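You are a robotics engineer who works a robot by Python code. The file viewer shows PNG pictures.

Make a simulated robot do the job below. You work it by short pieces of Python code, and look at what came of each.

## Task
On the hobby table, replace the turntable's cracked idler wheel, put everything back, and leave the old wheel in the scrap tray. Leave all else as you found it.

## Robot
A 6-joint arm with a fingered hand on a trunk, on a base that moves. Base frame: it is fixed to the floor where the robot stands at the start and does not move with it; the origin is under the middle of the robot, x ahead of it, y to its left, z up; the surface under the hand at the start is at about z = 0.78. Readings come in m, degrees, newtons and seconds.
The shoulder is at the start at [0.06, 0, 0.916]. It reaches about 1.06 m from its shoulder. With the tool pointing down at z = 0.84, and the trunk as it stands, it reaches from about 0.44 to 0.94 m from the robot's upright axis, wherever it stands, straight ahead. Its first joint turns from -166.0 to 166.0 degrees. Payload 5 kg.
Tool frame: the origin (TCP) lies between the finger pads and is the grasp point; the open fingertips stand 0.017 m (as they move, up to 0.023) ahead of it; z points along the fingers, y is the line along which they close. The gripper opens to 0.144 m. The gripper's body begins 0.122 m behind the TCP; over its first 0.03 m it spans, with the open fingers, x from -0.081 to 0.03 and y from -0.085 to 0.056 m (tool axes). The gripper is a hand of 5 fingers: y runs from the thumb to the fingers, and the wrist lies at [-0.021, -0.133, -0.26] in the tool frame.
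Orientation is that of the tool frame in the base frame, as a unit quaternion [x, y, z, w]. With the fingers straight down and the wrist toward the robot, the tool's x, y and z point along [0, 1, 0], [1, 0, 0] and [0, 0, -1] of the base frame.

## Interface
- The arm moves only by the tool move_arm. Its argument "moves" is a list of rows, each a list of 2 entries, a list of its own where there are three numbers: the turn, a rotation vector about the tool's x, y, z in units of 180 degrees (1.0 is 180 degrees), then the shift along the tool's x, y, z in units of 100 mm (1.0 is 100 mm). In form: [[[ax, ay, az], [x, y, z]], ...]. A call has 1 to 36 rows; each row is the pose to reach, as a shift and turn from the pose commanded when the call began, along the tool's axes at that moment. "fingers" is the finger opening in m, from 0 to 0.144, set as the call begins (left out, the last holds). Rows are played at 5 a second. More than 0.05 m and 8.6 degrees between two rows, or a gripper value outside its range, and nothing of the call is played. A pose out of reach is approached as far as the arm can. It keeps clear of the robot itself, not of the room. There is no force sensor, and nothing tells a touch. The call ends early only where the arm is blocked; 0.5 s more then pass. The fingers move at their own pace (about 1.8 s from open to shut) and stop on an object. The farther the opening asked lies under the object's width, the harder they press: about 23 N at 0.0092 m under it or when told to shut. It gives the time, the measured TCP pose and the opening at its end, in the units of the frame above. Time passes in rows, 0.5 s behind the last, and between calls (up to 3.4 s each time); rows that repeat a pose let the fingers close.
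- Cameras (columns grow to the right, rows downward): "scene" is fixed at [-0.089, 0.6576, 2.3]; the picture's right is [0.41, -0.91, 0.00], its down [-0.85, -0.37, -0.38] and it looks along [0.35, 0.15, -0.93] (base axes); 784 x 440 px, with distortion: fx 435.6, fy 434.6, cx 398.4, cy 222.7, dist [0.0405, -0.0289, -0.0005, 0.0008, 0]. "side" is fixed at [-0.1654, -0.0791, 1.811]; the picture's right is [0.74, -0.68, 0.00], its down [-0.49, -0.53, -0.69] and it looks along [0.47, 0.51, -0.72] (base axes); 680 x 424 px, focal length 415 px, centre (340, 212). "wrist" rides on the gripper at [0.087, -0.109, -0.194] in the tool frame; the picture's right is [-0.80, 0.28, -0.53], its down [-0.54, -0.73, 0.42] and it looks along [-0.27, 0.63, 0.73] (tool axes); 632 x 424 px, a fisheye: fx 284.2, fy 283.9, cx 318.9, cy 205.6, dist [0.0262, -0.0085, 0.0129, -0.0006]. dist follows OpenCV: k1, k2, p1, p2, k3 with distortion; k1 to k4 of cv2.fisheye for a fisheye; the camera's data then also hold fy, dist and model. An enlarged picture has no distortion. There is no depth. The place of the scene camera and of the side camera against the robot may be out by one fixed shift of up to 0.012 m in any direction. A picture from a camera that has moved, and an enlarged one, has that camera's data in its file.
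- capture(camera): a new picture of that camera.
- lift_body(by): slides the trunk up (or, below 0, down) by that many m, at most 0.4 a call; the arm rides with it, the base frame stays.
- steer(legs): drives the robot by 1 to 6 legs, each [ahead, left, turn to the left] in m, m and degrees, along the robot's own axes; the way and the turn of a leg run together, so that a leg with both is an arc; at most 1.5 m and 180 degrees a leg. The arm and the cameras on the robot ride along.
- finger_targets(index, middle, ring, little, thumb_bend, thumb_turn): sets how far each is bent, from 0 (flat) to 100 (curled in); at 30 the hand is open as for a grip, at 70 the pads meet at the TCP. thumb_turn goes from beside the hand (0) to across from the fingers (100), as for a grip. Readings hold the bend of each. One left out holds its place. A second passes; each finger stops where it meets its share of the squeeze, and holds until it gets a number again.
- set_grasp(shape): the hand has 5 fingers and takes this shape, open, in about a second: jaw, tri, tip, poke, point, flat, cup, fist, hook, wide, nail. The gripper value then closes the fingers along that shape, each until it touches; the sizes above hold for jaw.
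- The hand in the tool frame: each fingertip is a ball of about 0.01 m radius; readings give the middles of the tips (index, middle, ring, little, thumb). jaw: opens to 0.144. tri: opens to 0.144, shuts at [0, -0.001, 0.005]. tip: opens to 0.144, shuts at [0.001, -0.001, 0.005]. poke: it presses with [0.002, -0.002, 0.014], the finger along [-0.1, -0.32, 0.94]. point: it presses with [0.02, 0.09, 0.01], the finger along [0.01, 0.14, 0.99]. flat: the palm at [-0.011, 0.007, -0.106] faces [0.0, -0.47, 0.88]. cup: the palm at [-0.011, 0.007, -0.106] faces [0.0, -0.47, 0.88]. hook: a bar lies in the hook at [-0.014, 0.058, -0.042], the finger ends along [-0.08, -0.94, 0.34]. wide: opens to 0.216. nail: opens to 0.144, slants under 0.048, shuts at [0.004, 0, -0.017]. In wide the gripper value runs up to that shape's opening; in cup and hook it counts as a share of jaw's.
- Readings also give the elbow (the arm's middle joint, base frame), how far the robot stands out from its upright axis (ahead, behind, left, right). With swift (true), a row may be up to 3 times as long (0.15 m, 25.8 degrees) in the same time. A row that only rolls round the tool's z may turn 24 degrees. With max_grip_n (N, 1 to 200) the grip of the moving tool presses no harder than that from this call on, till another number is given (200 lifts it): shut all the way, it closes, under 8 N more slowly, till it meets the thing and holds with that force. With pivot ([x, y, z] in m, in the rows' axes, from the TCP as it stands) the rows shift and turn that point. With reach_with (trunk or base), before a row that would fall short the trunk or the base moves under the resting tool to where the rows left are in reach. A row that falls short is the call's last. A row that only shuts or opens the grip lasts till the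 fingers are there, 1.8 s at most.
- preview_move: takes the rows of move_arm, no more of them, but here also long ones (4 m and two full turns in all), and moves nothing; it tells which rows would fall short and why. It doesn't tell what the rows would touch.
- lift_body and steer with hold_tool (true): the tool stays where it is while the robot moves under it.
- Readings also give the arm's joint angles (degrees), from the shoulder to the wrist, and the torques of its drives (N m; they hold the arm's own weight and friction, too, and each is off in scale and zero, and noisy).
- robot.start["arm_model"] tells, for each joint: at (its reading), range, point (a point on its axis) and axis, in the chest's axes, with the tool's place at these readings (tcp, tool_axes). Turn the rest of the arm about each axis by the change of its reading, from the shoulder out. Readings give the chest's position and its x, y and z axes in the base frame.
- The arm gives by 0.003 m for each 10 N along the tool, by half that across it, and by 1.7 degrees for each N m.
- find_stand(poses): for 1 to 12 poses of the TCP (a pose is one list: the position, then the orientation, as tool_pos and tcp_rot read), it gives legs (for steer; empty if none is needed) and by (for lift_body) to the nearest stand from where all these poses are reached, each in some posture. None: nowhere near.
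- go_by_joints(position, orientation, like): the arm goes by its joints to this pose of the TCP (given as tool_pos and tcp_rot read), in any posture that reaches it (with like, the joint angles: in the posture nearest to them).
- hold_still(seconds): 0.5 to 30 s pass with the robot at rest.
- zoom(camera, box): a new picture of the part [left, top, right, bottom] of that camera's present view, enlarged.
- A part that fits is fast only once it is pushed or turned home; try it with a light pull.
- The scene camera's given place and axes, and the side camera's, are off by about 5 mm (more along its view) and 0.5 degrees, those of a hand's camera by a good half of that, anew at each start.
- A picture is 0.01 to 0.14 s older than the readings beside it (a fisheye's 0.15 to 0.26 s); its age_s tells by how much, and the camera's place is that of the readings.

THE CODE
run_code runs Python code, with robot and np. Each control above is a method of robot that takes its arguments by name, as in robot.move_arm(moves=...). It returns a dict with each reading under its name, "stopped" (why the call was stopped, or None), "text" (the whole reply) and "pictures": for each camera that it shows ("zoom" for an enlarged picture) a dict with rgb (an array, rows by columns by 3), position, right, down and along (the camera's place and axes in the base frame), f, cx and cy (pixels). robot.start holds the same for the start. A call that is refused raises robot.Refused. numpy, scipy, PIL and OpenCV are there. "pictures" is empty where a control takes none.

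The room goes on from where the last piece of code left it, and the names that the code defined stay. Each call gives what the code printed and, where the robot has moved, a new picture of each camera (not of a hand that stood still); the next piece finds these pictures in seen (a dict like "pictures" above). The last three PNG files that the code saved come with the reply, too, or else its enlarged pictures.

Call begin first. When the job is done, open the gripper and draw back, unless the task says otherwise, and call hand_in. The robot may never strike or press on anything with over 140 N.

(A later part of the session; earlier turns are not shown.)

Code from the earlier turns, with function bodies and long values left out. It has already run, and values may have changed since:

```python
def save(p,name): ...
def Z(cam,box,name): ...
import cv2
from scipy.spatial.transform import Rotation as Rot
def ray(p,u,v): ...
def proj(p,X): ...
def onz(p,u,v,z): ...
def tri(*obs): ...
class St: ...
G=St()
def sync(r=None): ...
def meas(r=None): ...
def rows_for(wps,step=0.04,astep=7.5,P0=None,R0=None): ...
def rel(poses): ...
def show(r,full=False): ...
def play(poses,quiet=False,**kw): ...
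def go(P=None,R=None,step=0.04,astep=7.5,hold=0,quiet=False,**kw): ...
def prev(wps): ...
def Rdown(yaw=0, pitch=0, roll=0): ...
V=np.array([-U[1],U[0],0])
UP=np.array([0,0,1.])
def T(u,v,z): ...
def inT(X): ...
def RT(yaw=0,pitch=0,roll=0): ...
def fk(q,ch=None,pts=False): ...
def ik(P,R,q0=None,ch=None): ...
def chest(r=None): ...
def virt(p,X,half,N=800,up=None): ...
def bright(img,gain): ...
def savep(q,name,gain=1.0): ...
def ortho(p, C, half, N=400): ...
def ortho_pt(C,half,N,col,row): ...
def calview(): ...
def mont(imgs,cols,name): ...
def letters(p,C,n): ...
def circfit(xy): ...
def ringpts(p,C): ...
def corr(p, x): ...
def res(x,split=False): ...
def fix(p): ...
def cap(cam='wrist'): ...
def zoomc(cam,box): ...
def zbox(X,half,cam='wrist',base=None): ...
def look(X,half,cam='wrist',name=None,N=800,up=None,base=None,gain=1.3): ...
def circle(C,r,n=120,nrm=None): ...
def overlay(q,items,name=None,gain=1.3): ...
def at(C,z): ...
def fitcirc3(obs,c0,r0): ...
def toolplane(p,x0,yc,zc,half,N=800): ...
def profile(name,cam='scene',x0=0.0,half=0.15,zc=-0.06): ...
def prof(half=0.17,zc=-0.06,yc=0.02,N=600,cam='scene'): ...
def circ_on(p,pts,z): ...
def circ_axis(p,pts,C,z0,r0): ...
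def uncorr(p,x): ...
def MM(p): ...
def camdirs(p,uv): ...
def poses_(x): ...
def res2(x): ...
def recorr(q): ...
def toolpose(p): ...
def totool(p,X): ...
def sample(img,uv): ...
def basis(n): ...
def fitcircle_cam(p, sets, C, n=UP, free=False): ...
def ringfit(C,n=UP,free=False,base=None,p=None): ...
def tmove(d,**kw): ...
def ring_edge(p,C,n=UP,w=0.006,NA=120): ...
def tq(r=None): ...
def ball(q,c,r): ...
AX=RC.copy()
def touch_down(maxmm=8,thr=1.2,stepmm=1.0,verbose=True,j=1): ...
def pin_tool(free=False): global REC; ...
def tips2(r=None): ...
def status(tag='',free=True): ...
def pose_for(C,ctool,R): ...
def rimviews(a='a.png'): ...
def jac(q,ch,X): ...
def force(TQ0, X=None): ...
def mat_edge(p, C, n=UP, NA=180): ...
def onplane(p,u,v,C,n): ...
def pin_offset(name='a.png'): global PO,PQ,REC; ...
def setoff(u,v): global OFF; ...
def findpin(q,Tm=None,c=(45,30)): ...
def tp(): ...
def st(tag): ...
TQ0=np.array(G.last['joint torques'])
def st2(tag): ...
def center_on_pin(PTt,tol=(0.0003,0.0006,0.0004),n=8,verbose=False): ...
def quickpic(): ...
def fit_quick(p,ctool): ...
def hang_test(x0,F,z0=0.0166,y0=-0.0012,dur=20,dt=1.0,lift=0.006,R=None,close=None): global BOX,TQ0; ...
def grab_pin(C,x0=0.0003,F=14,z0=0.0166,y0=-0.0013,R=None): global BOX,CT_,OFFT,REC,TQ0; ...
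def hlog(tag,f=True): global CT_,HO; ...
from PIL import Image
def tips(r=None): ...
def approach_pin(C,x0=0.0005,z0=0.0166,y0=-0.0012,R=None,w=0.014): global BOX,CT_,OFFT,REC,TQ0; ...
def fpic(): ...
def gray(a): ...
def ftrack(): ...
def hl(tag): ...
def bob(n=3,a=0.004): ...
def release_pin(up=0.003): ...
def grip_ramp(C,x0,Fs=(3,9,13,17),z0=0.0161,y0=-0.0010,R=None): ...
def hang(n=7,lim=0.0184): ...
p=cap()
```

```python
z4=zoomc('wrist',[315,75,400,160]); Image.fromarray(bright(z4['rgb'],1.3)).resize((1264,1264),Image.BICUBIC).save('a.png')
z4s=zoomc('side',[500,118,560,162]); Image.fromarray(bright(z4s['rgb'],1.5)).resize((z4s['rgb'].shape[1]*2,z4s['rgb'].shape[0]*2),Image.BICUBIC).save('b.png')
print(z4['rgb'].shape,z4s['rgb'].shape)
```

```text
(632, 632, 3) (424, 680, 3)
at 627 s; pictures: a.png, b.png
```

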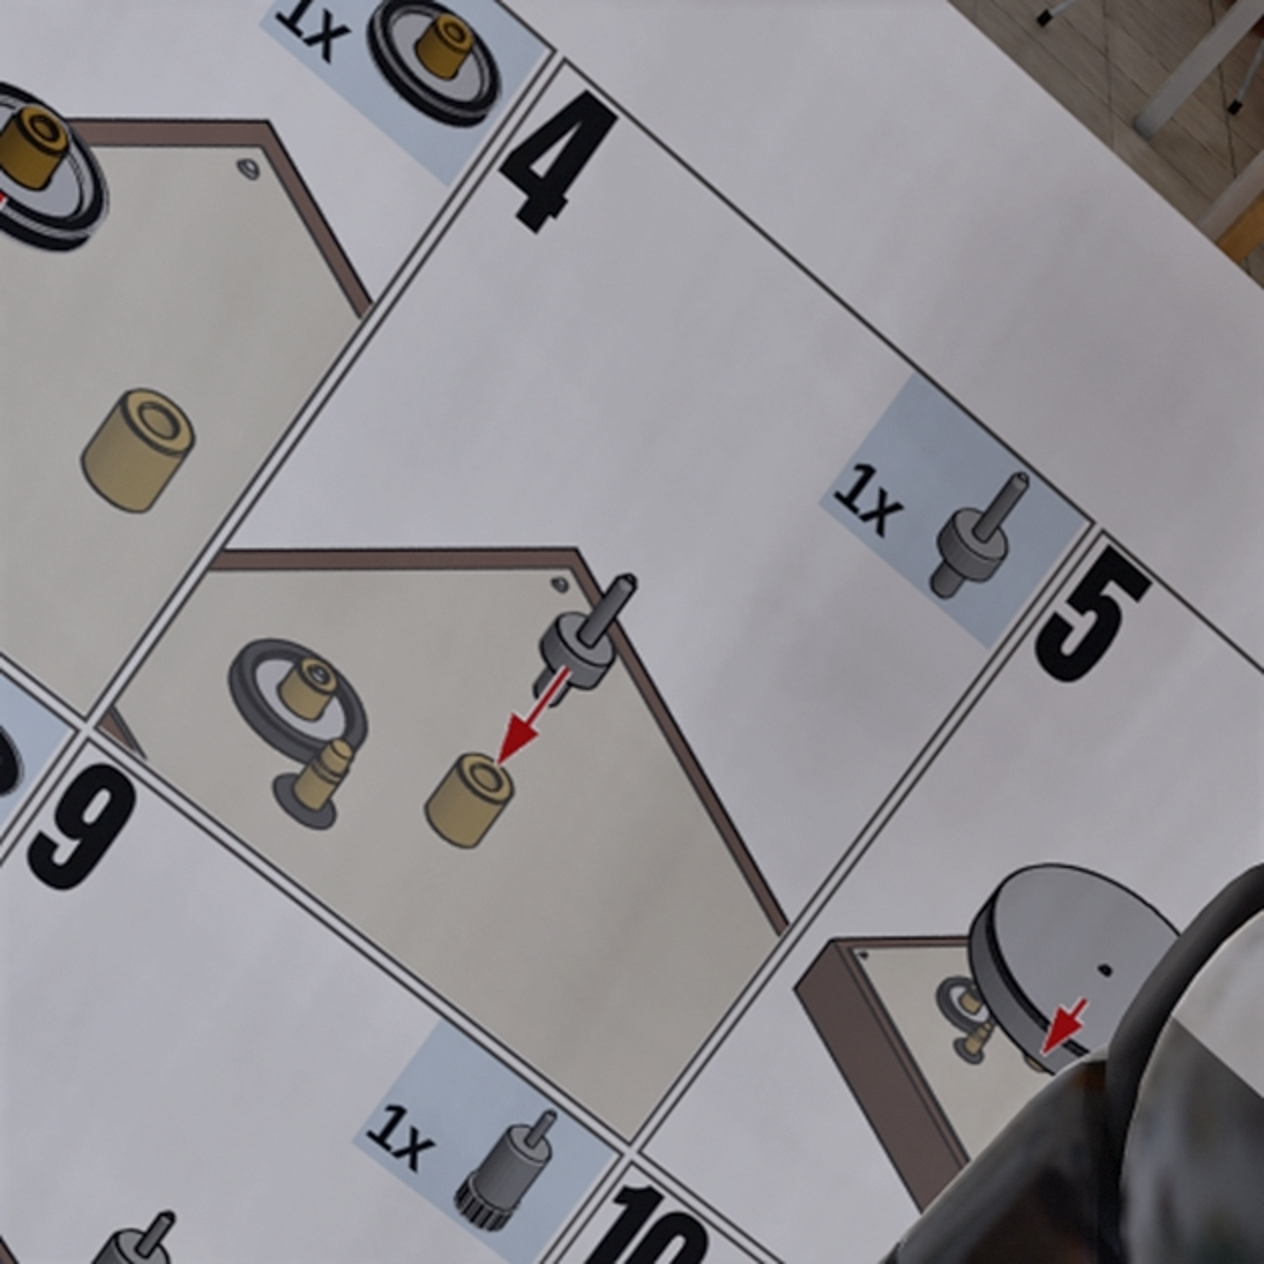

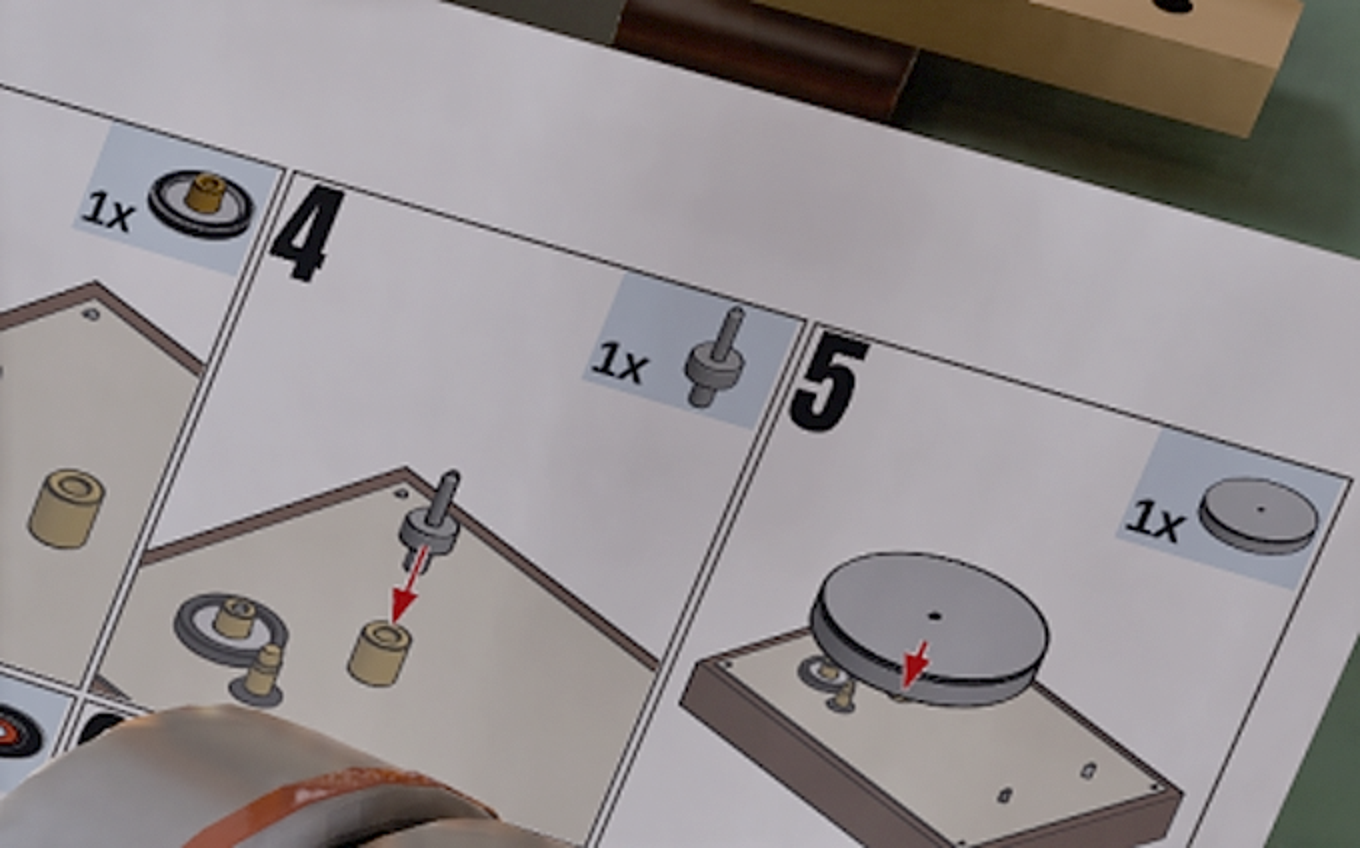

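```python
cs=np.array([(565,60),(1091,523),(630,1143),(85,725)],float)/2-0.25
rs=np.array([ray(z4,*c) if not isinstance(ray(z4,*c),tuple) else ray(z4,*c)[1] for c in cs])
A=np.stack([rs[1],-rs[2],rs[3]],1); l=np.linalg.solve(A,rs[0]); Pq=np.array([rs[0],rs[1]*l[0],rs[2]*l[1],rs[3]*l[2]])
w=np.linalg.norm(Pq[1]-Pq[0]); h=np.linalg.norm(Pq[3]-Pq[0]); print(w/h, np.degrees(np.arccos((Pq[1]-Pq[0])@(Pq[3]-Pq[0])/w/h)))
W=1400; H=int(W*h/w)
M=cv2.getPerspectiveTransform(cs.astype(np.float32),np.float32([(0,0),(W,0),(W,H),(0,H)]))
im=cv2.warpPerspective(bright(z4['rgb'],1.4),M,(W,H),flags=cv2.INTER_CUBIC)
Image.fromarray(im[620:1500,100:1000]).resize((1350,1320),Image.BICUBIC).save('a.png')
Image.fromarray(im[0:360,1040:1400]).resize((1080,1080),Image.BICUBIC).save('b.png')
print(H)
```

```text
0.911390916201313 92.10882001213317
1536
at 627 s; pictures: a.png, b.png
```

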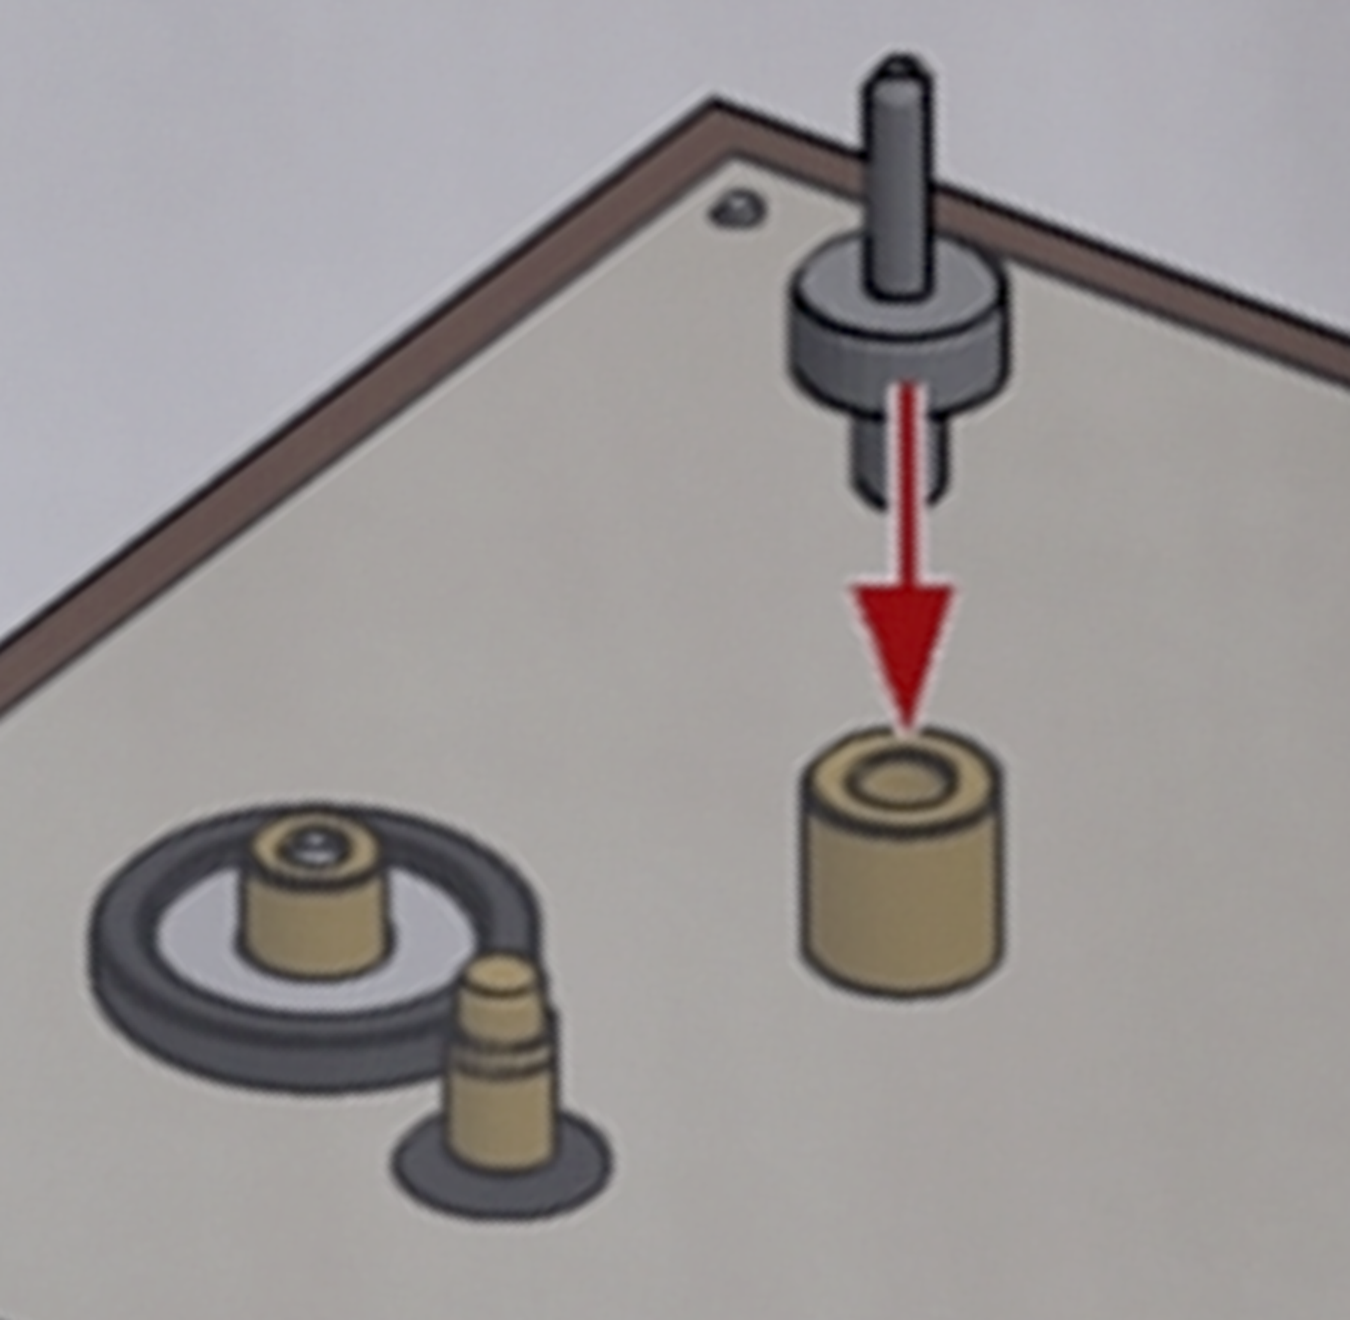

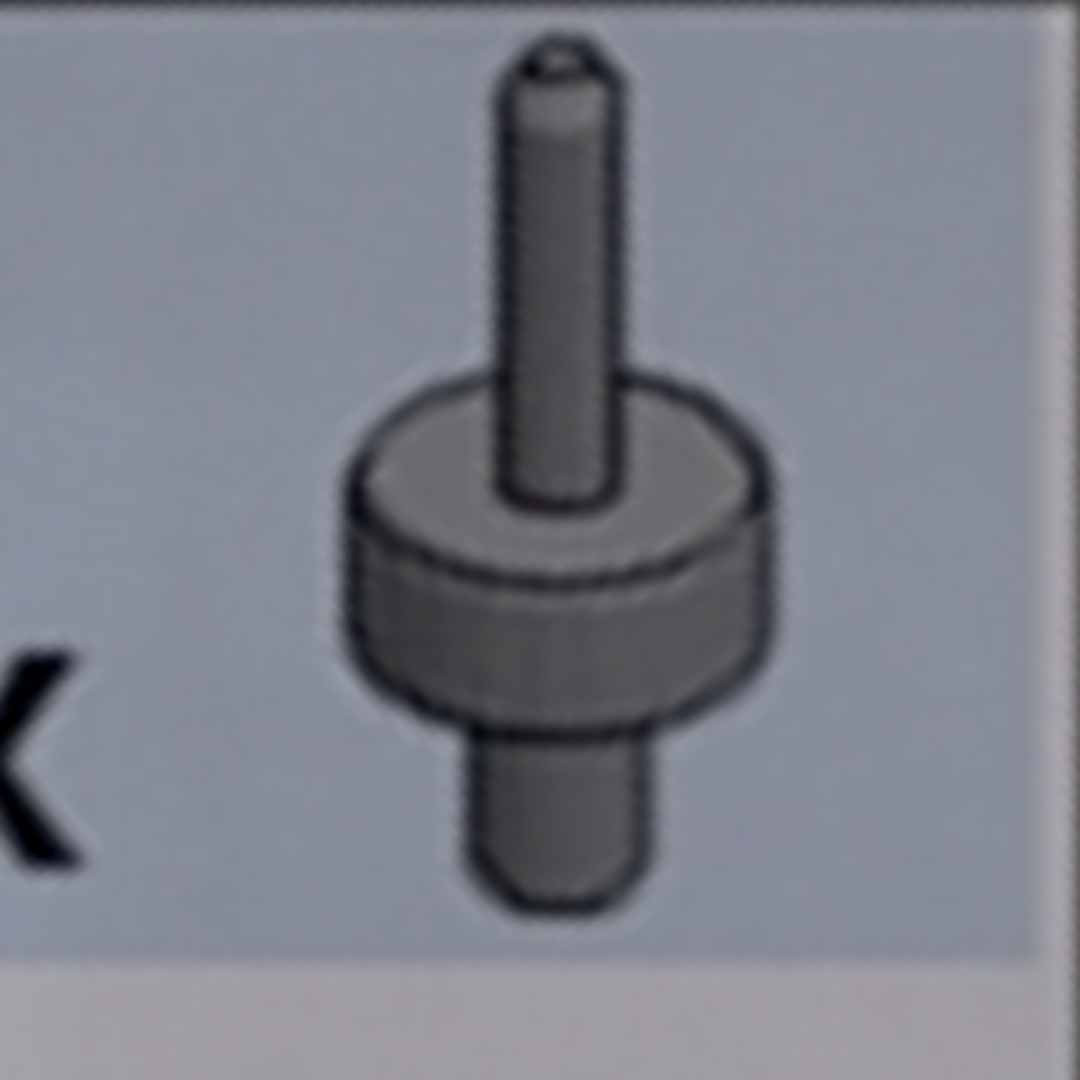

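```python
from scipy.interpolate import CubicSpline
def smooth_path(pts,Tt,R0=None,R1=None):
    pts=np.array(pts); d=np.r_[0,np.cumsum(np.linalg.norm(np.diff(pts,axis=0),axis=1))]
    from scipy.interpolate import PchipInterpolator
    cs=CubicSpline(d,pts,bc_type='natural') if len(pts)>2 else (lambda s: pts[0]+np.outer(np.array(s)/d[-1],pts[1]-pts[0]))
    n=int(round(Tt*5)); t=np.arange(1,n+1)/n; s=t-np.sin(2*np.pi*t)/(2*np.pi)
    Ps=cs(s*d[-1]); R0=R0 or G.R; R1=R1 or R0
    dr=(R0.inv()*R1).as_rotvec()
    return [(P,R0*Rot.from_rotvec(dr*si)) for P,si in zip(Ps,s)]
try: Rot
except NameError:
    from scipy.spatial.transform import Rotation as Rot
pA=cap()
go(T(0.704,0.16,0.985),RT(),hold=2,quiet=True)
pB=cap()
path=smooth_path([T(0.704,0.16,0.985),T(0.725,0.0,0.985),T(0.775,-0.16,0.985),T(0.85,-0.235,0.985),T(0.937,-0.255,0.985)],6.0)
for P,R in path[::3]: print(inT(P))
t0=G.last['time_s']; r=play(path+[path[-1]]*2); print(r['time_s']-t0, r['joint angles'], r['chest position'])
pC=cap(); Image.fromarray(pC['rgb']).resize((1264,848)).save('a.png')
```

```text
[0.704  0.1599 0.985 ]
[0.7049 0.1522 0.985 ]
[0.7085 0.121  0.985 ]
[0.7164 0.0584 0.985 ]
[ 0.7306 -0.0316  0.985 ]
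[ 0.7601 -0.1312  0.985 ]
[ 0.8165 -0.2119  0.985 ]
[ 0.8801 -0.2458  0.985 ]
[ 0.9216 -0.2532  0.985 ]
[ 0.936  -0.2549  0.985 ]
t 635.0 pos [0.9715 0.0351 0.9823] err mm [ 1.0585 -0.0763 -2.7   ] rot err [ 0.24  1.1  -0.05] w 0.0115 stopped None
7.100000000000023 [24.5, 44.8, 0.0, 33.5, -6.7, 80.3, -48.7] [0.1234, 0.0388, 0.9143]
at 635 s; pictures: scene, wrist, side, a.png
```

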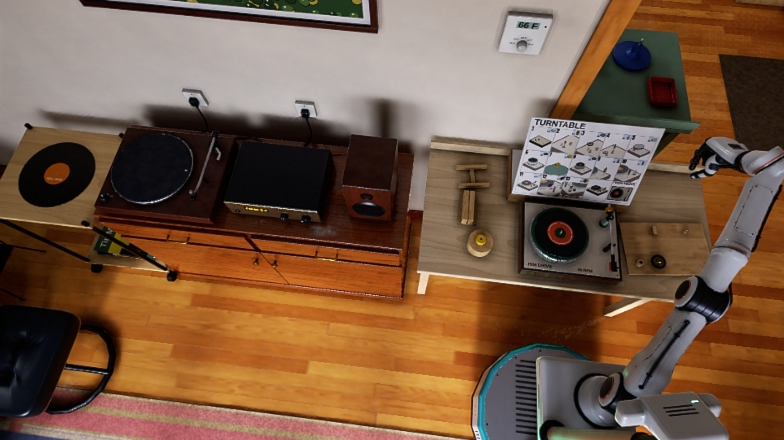

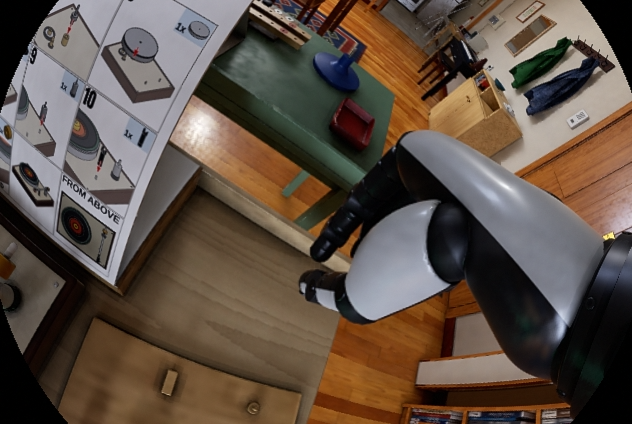

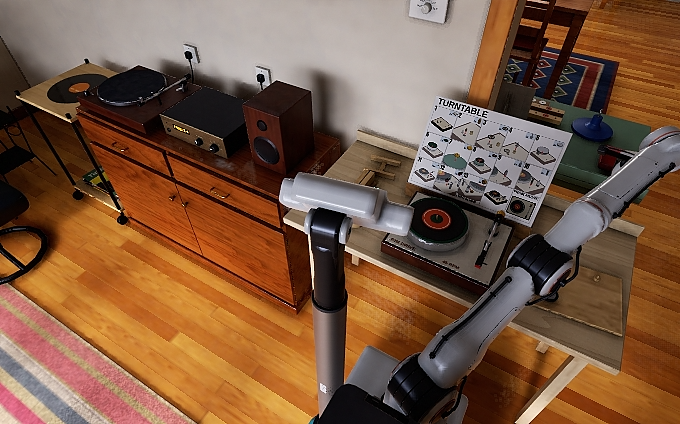

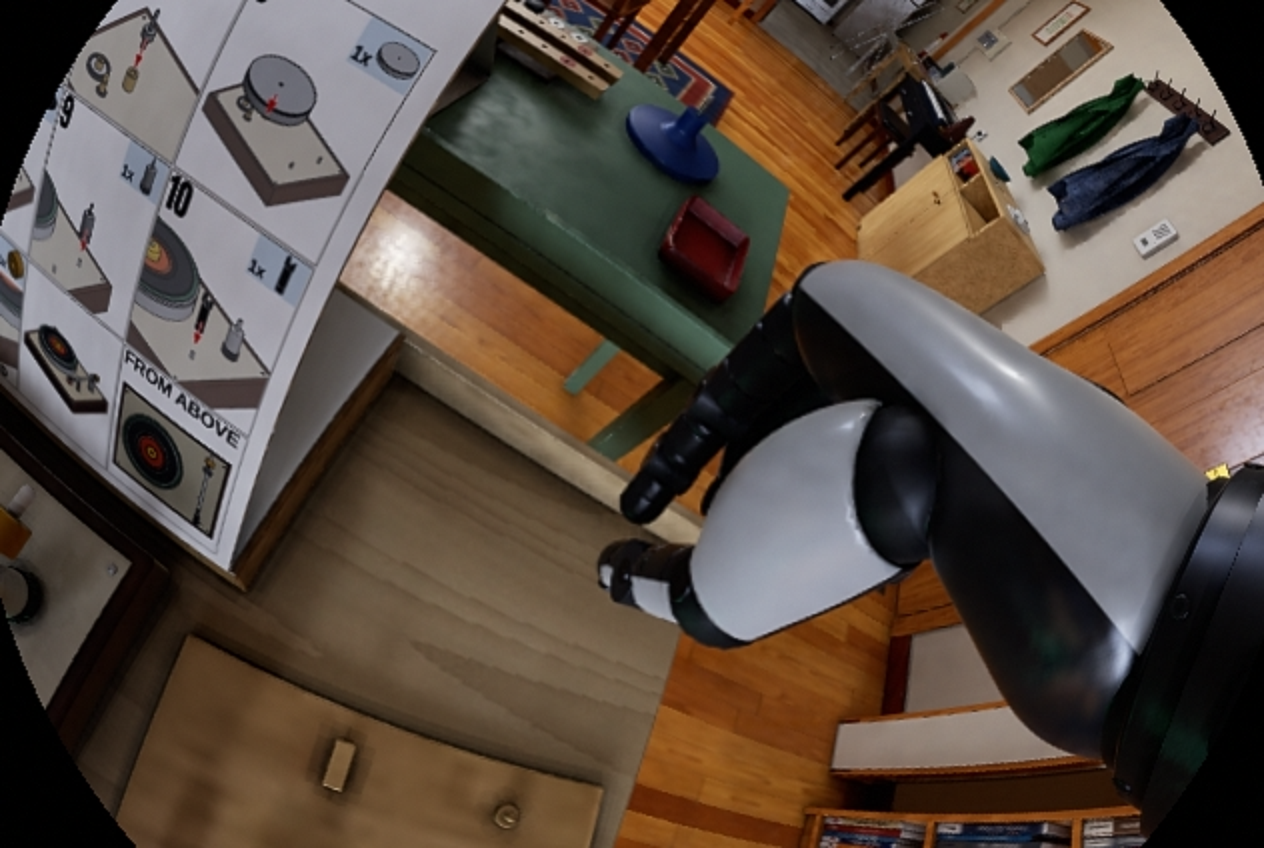

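```python
for nm,(x,y),z in [('board BL',(190,637),0.788),('board BR',(601,787),0.788),('board mid',(400,727),0.788),('rail base L',(397,373),0.783),('rail base',(520,447),0.783),('rail base R',(618,512),0.783),('riser FR',(243,592),0.783),('table right',(665,680),0.783),('table right2',(625,820),0.783)]:
    print(nm,inT(onz(pC,x/2-0.25,y/2-0.25,z)))
# second view at working height
r=go(T(0.937,-0.255,0.88),RT(),hold=3)
print(r['joint angles'],r['chest position'])
pD=cap(); q=ortho(pD,T(0.937,-0.255,0.783),0.2,N=900)
print(type(q))
C0=T(0.937,-0.255,0.783)
im=overlay(pD,[circle(C0,0.1,240)],gain=1.5); Image.fromarray(im).resize((1264,848)).save('a.png')
Image.fromarray(bright(pA['rgb'],1.3)[220:424,200:400]).resize((1000,1020),Image.BICUBIC).save('b.png')
Image.fromarray(bright(pB['rgb'],1.3)[200:424,300:500]).resize((1000,1120),Image.BICUBIC).save('c.png')
```

```text
board BL [ 0.8084 -0.0891  0.788 ]
board BR [ 0.8378 -0.3823  0.788 ]
board mid [ 0.8249 -0.2321  0.788 ]
rail base L [ 1.0518 -0.109   0.783 ]
rail base [ 1.0552 -0.2232  0.783 ]
rail base R [ 1.0506 -0.3214  0.783 ]
riser FR [ 0.852  -0.1034  0.783 ]
table right [ 0.9361 -0.4103  0.783 ]
table right2 [ 0.8187 -0.4135  0.783 ]
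t 637.3 pos [0.9724 0.0355 0.8778] err mm [ 1.9585  0.3237 -2.2   ] rot err [ 0.11  0.34 -0.05] w 0.0115 stopped None
[24.4, 40.2, 0.0, 55.9, 4.0, 58.4, -48.0] [0.1235, 0.0388, 0.9143]
<class 'numpy.ndarray'>
at 637 s; pictures: scene, wrist, side, a.png, b.png, c.png
```

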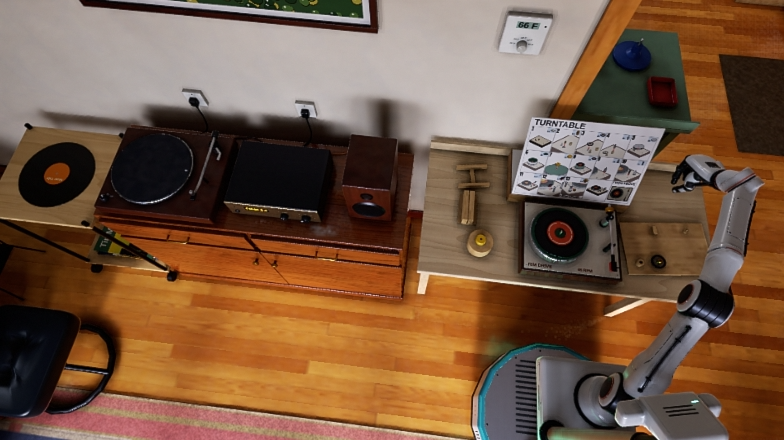

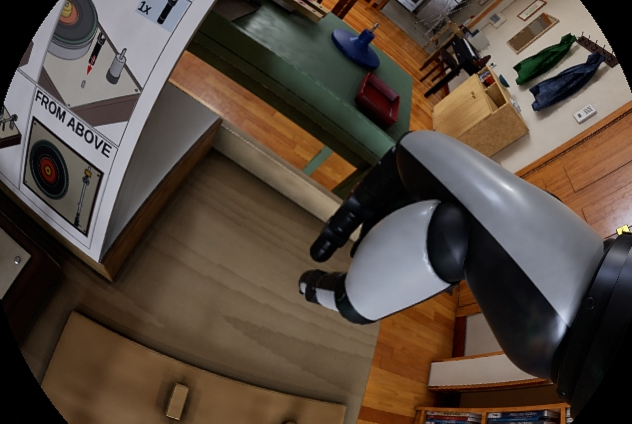

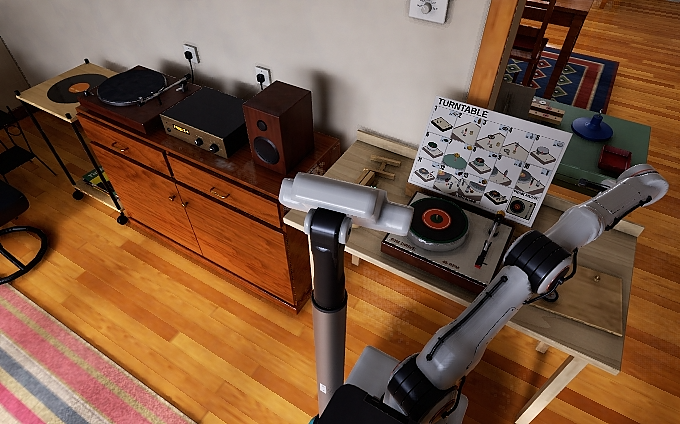

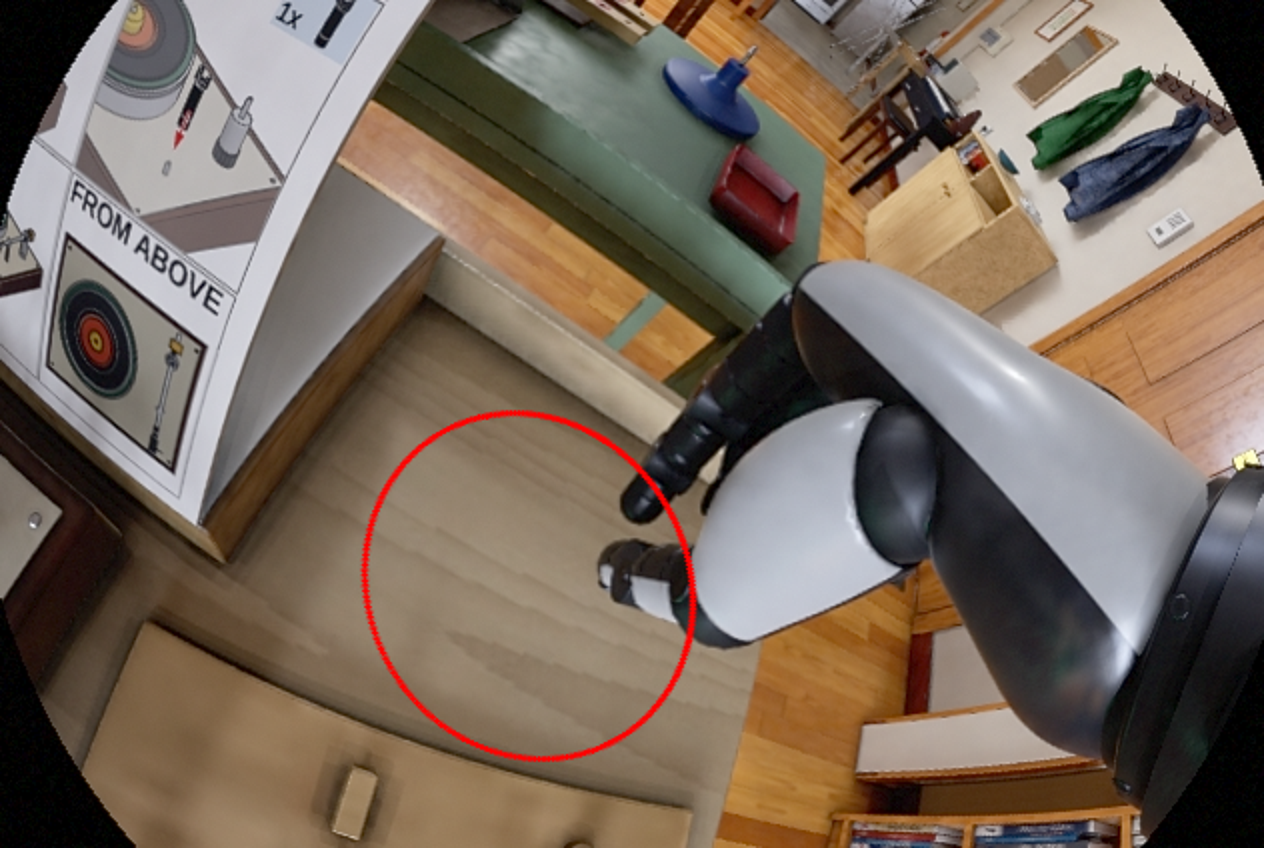

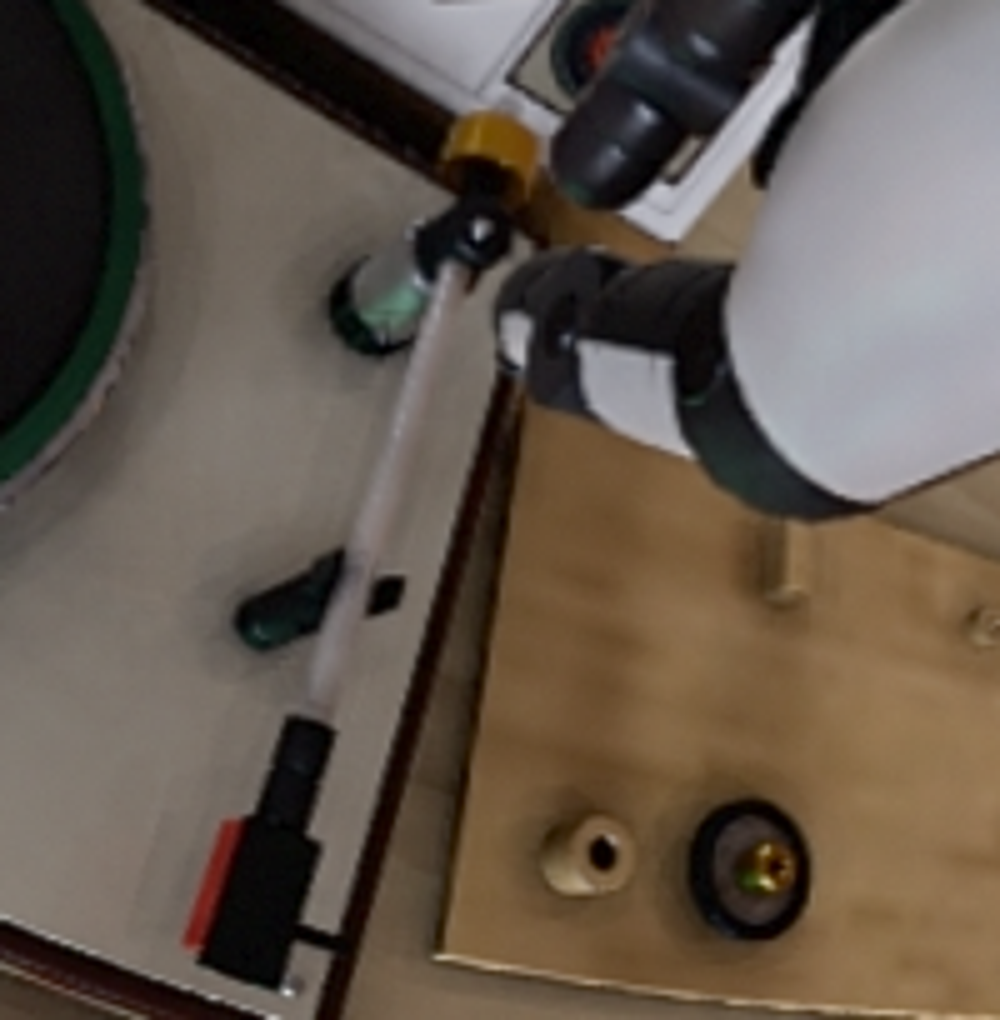

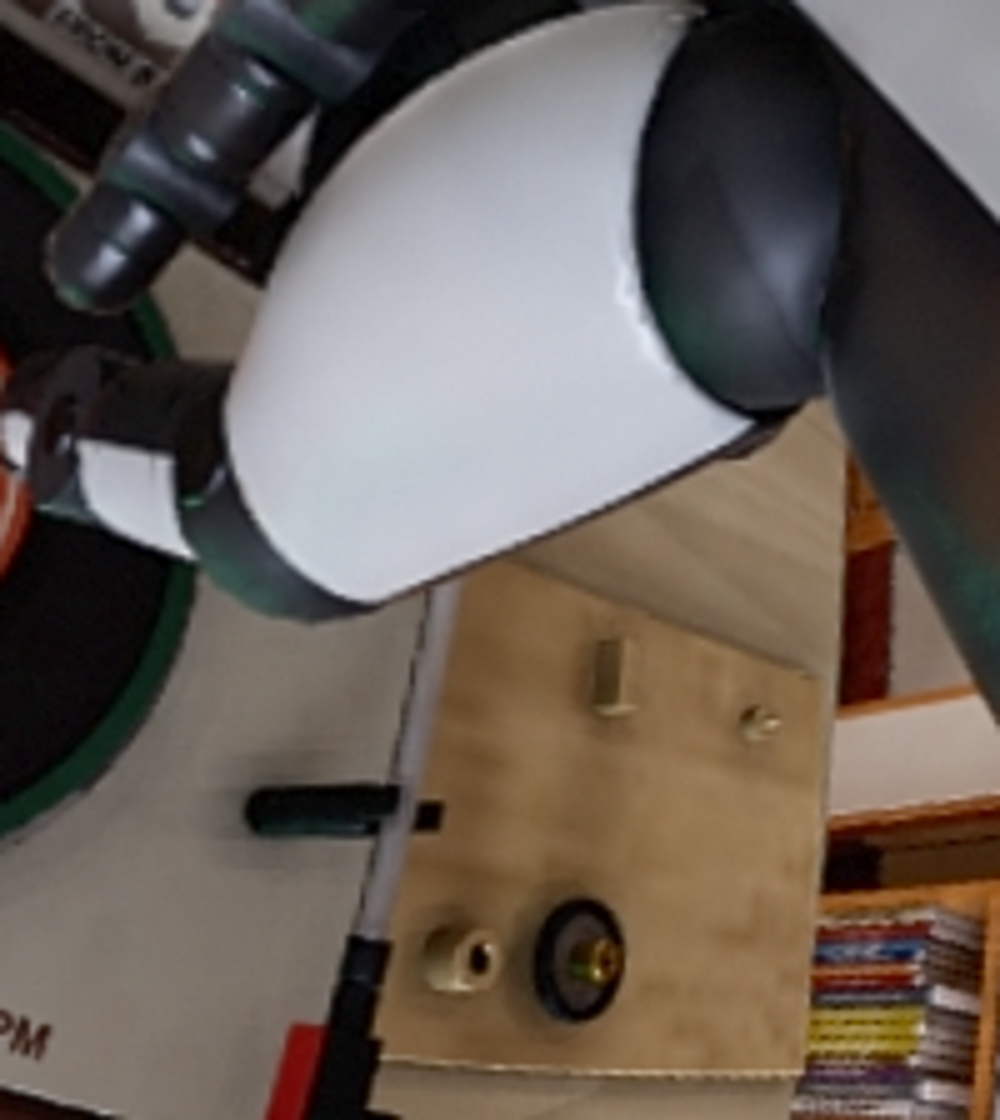

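```python
fb=lambda x,y:(200+x/5-0.4,220+y/5-0.4); fc=lambda x,y:(300+x/5-0.4,200+y/5-0.4)
def tr(*o):
    r=tri(*o); return r
for nm,b_,c_ in [('prong',(388,594),(428,815)),('junction',(312,720),(370,938))]:
    r_=tri((pA,*fb(*b_)),(pB,*fc(*c_))); print(nm,r_ if not isinstance(r_,tuple) else (inT(r_[0]),r_[1:]), inT(r_) if not isinstance(r_,tuple) else '')
base_=onz(pA,*fb(375,305),0.8413); print('pivot base',inT(base_))
for z in (0.895,0.90,0.905,0.91,0.915,0.92): print(z,inT(onz(pA,*fb(482,230),z)),inT(onz(pA,*fb(490,150),z)))
PARK=T(0.938,-0.24,0.0)
WP=[T(0.704,0.16,0.99),T(0.722,0.0,0.99),T(0.77,-0.14,0.98),T(0.85,-0.225,0.935),T(0.938,-0.24,0.885)]
path=smooth_path(WP,6.0)
for P,R in path[::2]:
    t=inT(P); print(t, 'dist to sheet corner',round(np.hypot(max(0,0.852-t[0]),max(0,-0.104-t[1])),3),'tonearm',round(abs(t[1]-0.0),3))
```

```text
prong (array([ 0.673 , -0.0126,  0.8976]), (array([0.0001, 0.0001]),)) 
junction (array([ 0.638 , -0.0043,  0.8958]), (array([0.0007, 0.0007]),)) 
pivot base [ 0.777  -0.0069  0.8413]
0.895 [ 0.7806 -0.0107  0.895 ] [ 0.8065 -0.0061  0.895 ]
0.9 [ 0.7768 -0.0086  0.9   ] [ 0.8023 -0.0041  0.9   ]
0.905 [ 0.773  -0.0065  0.905 ] [ 0.7981 -0.0021  0.905 ]
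0.91 [ 0.7692 -0.0045  0.91  ] [ 0.7938 -0.0001  0.91  ]
0.915 [ 0.7654 -0.0024  0.915 ] [0.7896 0.0019 0.915 ]
0.92 [ 0.7616 -0.0003  0.92  ] [0.7853 0.0039 0.92  ]
[0.704  0.1599 0.99  ] dist to sheet corner 0.148 tonearm 0.16
[0.7043 0.1565 0.99  ] dist to sheet corner 0.148 tonearm 0.157
[0.7051 0.1446 0.99  ] dist to sheet corner 0.147 tonearm 0.145
[0.707  0.1198 0.9899] dist to sheet corner 0.145 tonearm 0.12
[0.7106 0.0805 0.9899] dist to sheet corner 0.141 tonearm 0.08
[0.7173 0.0273 0.9899] dist to sheet corner 0.135 tonearm 0.027
[ 0.73   -0.0361  0.99  ] dist to sheet corner 0.122 tonearm 0.036
[ 0.7521 -0.1032  0.9865] dist to sheet corner 0.1 tonearm 0.103
[ 0.7855 -0.1651  0.9724] dist to sheet corner 0.09 tonearm 0.165
[ 0.8267 -0.2104  0.9487] dist to sheet corner 0.109 tonearm 0.21
[ 0.8682 -0.2319  0.9245] dist to sheet corner 0.128 tonearm 0.232
[ 0.9021 -0.238   0.9052] dist to sheet corner 0.134 tonearm 0.238
[ 0.9241 -0.2394  0.8928] dist to sheet corner 0.135 tonearm 0.239
[ 0.9349 -0.2399  0.8867] dist to sheet corner 0.136 tonearm 0.24
[ 0.9379 -0.24    0.8851] dist to sheet corner 0.136 tonearm 0.24
at 637 s; pictures: none, as the robot has not moved
```

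```python
WP=[T(0.704,0.16,0.985),T(0.713,0.0,0.985),T(0.745,-0.14,0.98),T(0.83,-0.232,0.932),T(0.938,-0.24,0.88)]
go(WP[-1],RT(),quiet=True)
path=smooth_path(WP[::-1],5.2); t0=G.last['time_s']; r=play(path+[path[-1]]*2); print(r['time_s']-t0,r['chest position'])
go(at(AX,0.95)-V*0.025,hold=3,quiet=True)
REC=AX.copy(); pin_offset()
```

```text
t 644.2 pos [0.6262 0.362  0.9845] err mm [ 1.6284 -0.1136 -0.5   ] rot err [ 0.14  0.18 -0.05] w 0.0115 stopped None
6.2000000000000455 [0.1227, 0.0394, 0.9164]
ring [0.7031 0.1588 0.8839] tool [24.1794 -1.753  65.8126] tilt [-0.0635 -0.0369]
at 645 s; pictures: scene, wrist, side, a.png
```

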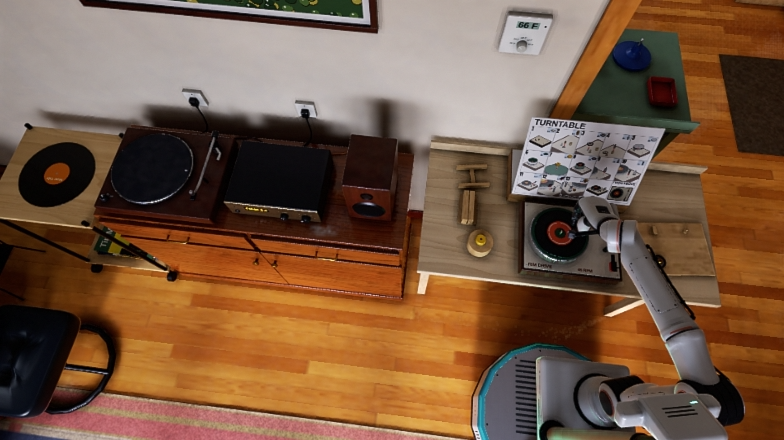

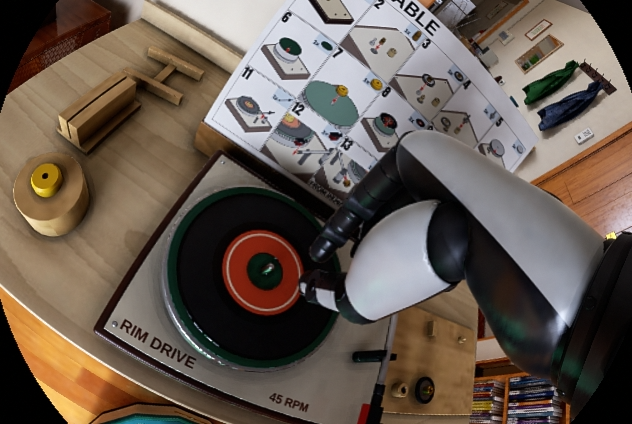

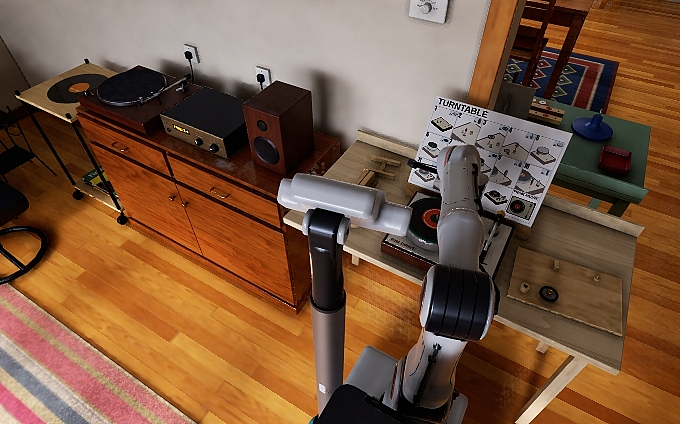

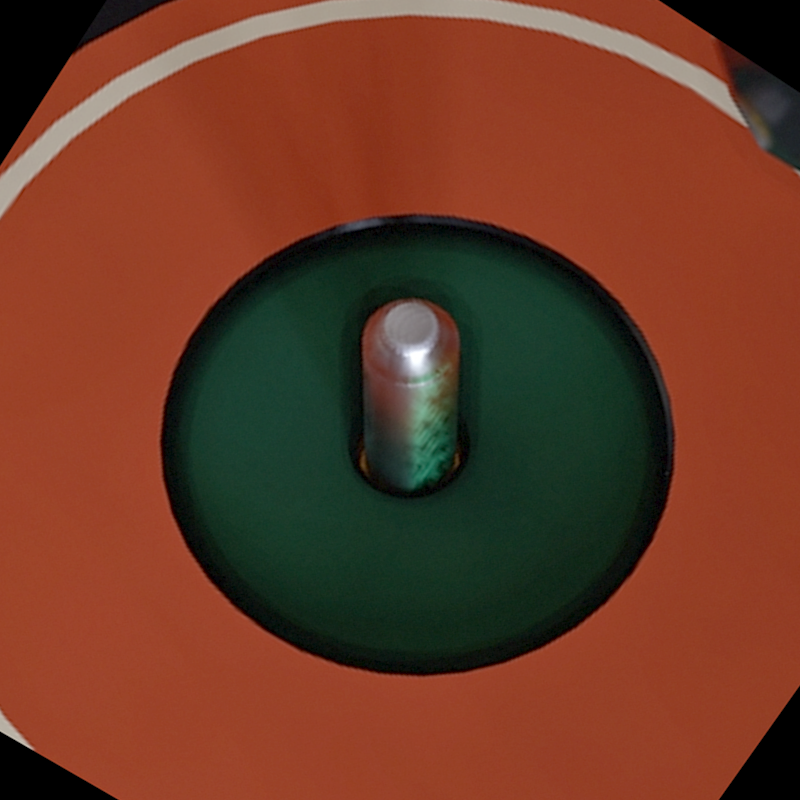

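```python
setoff(410,324)
def deep_grip(C,x0=0.0012,zt=0.0154,F=19,R=None):
    o=approach_pin(C,x0=x0,z0=0.0166,y0=-0.0010,w=0.012,R=R)
    go(hold=6,fingers=0.0,max_grip_n=3,quiet=True); p=hl('F3')
    for i in range(4):
        if p[2]<zt+0.0002 or force(TQ0)[2]<-6: break
        go(G.P-UP*0.0008,hold=1,quiet=True); p=hlog('deeper')
    f=force(TQ0)[2]
    if f<-1.5: go(G.P+UP*(-f*0.0003),hold=1,quiet=True); p=hlog('relax')
    for F_ in (8,13,F):
        go(hold=4,fingers=0.0,max_grip_n=F_,quiet=True); p=hl(f'F{F_}')
    return p
p=deep_grip(AX); PG_AX=G.P.copy(); PIN_AX=p.copy(); MEAS_AX=meas()
ok=hang()
go(hold=3,fingers=0.0,max_grip_n=20,quiet=True); hl('F20')
Image.fromarray(bright(fpic(),2.0)).save('a.png')
```

```text
pin-ring mm [0.5104 0.3564 0.    ]
start [ 1.23 -0.96 16.84]
F3 t=650.1 pin [ 1.35 -0.67 17.1 ] tilt [ 0.  -0.1] k 87 F [-0.1  0.3 -1.7] I [ 1. 12.  6.] T [  0. -13.   4.] w 0.0032
     {'T': (-4, 10, 0.96), 'I': (4, -7, 0.99)}
deeper t=650.6 pin [ 1.36 -0.65 17.11] tilt [ 0.  -0.1] k 87 F [-0.2 -0.2 -3.1] I [ 3. 13.  6.] T [  0. -13.   4.] w 0.0032
deeper t=651.1 pin [ 1.41 -0.75 16.69] tilt [ 0.  -0.1] k 88 F [ 0.3 -0.3 -4.6] I [ 3. 13.  6.] T [  0. -13.   4.] w 0.0032
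deeper t=651.6 pin [ 1.45 -0.81 16.2 ] tilt [0. 0.] k 86 F [ 0.2 -0.  -4.1] I [ 3. 13.  6.] T [  0. -13.   4.] w 0.0032
deeper t=652.1 pin [ 1.61 -0.77 15.28] tilt [-0.  -0.1] k 86 F [ 0.6 -0.1 -6.3] I [ 3. 13.  6.] T [  0. -13.   4.] w 0.0032
relax t=652.7 pin [ 1.69 -0.82 15.22] tilt [ 0.1 -0. ] k 86 F [-1.1 -0.5  0.1] I [ 3. 13.  6.] T [  0. -13.   4.] w 0.0029
F8 t=653.7 pin [ 1.99 -0.58 15.47] tilt [0.1 0. ] k 87 F [1.  0.6 1.1] I [ 1. 11.  6.] T [  0. -12.   4.] w 0.0039
     {'T': (-2, 2, 0.99), 'I': (2, -9, 1.0)}
F13 t=654.8 pin [ 1.92 -0.84 15.55] tilt [ 0.1 -0. ] k 87 F [-0.3  0.6  1.7] I [ 1. 11.  5.] T [  0. -12.   4.] w 0.0034
     {'T': (-2, 0, 0.99), 'I': (2, -3, 0.99)}
F19 t=655.9 pin [ 2.3  -0.53 15.51] tilt [0.2 0.2] k 86 F [0.2 1.7 2.3] I [ 3. 12.  6.] T [  0. -11.   4.] w 0.0035
     {'T': (0, -4, 1.0), 'I': (-6, -7, 0.98)}
up1 t=656.2 pin [ 2.29 -0.54 15.51] tilt [0.2 0.2] k 86 F [-0.1  1.8  2.6] I [ 3. 12.  6.] T [  0. -11.   4.] w 0.0035
up2 t=657.4 pin [ 2.2  -0.5  15.87] tilt [0.4 0.8] k 86 F [-2.5  1.  12.7] I [ 3. 12.  6.] T [  2. -11.   4.] w 0.003
up3 t=658.0 pin [ 2.13 -0.57 16.2 ] tilt [-0.   2.4] k 87 F [-1.9  0.3 12.2] I [ 3. 12.  6.] T [  2. -11.   4.] w 0.0024
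up4 t=658.3 pin [ 2.2  -0.6  16.22] tilt [0.1 2.3] k 87 F [-2.3 -0.1 12.9] I [ 3. 12.  6.] T [  2. -11.   4.] w 0.0024
up5 t=658.8 pin [ 2.3  -0.63 16.19] tilt [-0.   1.9] k 87 F [-1.1  0.4 11.4] I [ 3. 12.  6.] T [  2. -11.   4.] w 0.0024
up6 t=659.1 pin [ 2.33 -0.64 16.21] tilt [0.1 1.8] k 86 F [-1.9 -0.  12.8] I [ 3. 12.  6.] T [  2. -11.   4.] w 0.0024
up7 t=659.8 pin [ 2.12 -0.62 16.19] tilt [0.1 2.8] k 87 F [-1.5  0.2 10.1] I [ 3. 12.  6.] T [  2. -11.   4.] w 0.0024
hold t=661.9 pin [ 2.23 -0.66 16.17] tilt [0.3 2.4] k 86 F [-1.   0.7 11.7] I [ 3. 12.  6.] T [  2. -11.   4.] w 0.0024
     {'T': (-5, -8, 0.99), 'I': (-7, -7, 0.98)}
F20 t=663.7 pin [ 2.66 -0.82 16.27] tilt [-0.   2.9] k 86 F [0.  0.8 9.2] I [ 2. 11.  6.] T [  2. -11.   4.] w 0.0032
     {'T': (-13, -11, 0.98), 'I': (1, -3, 0.99)}
at 664 s; pictures: scene, wrist, side, a.png
```

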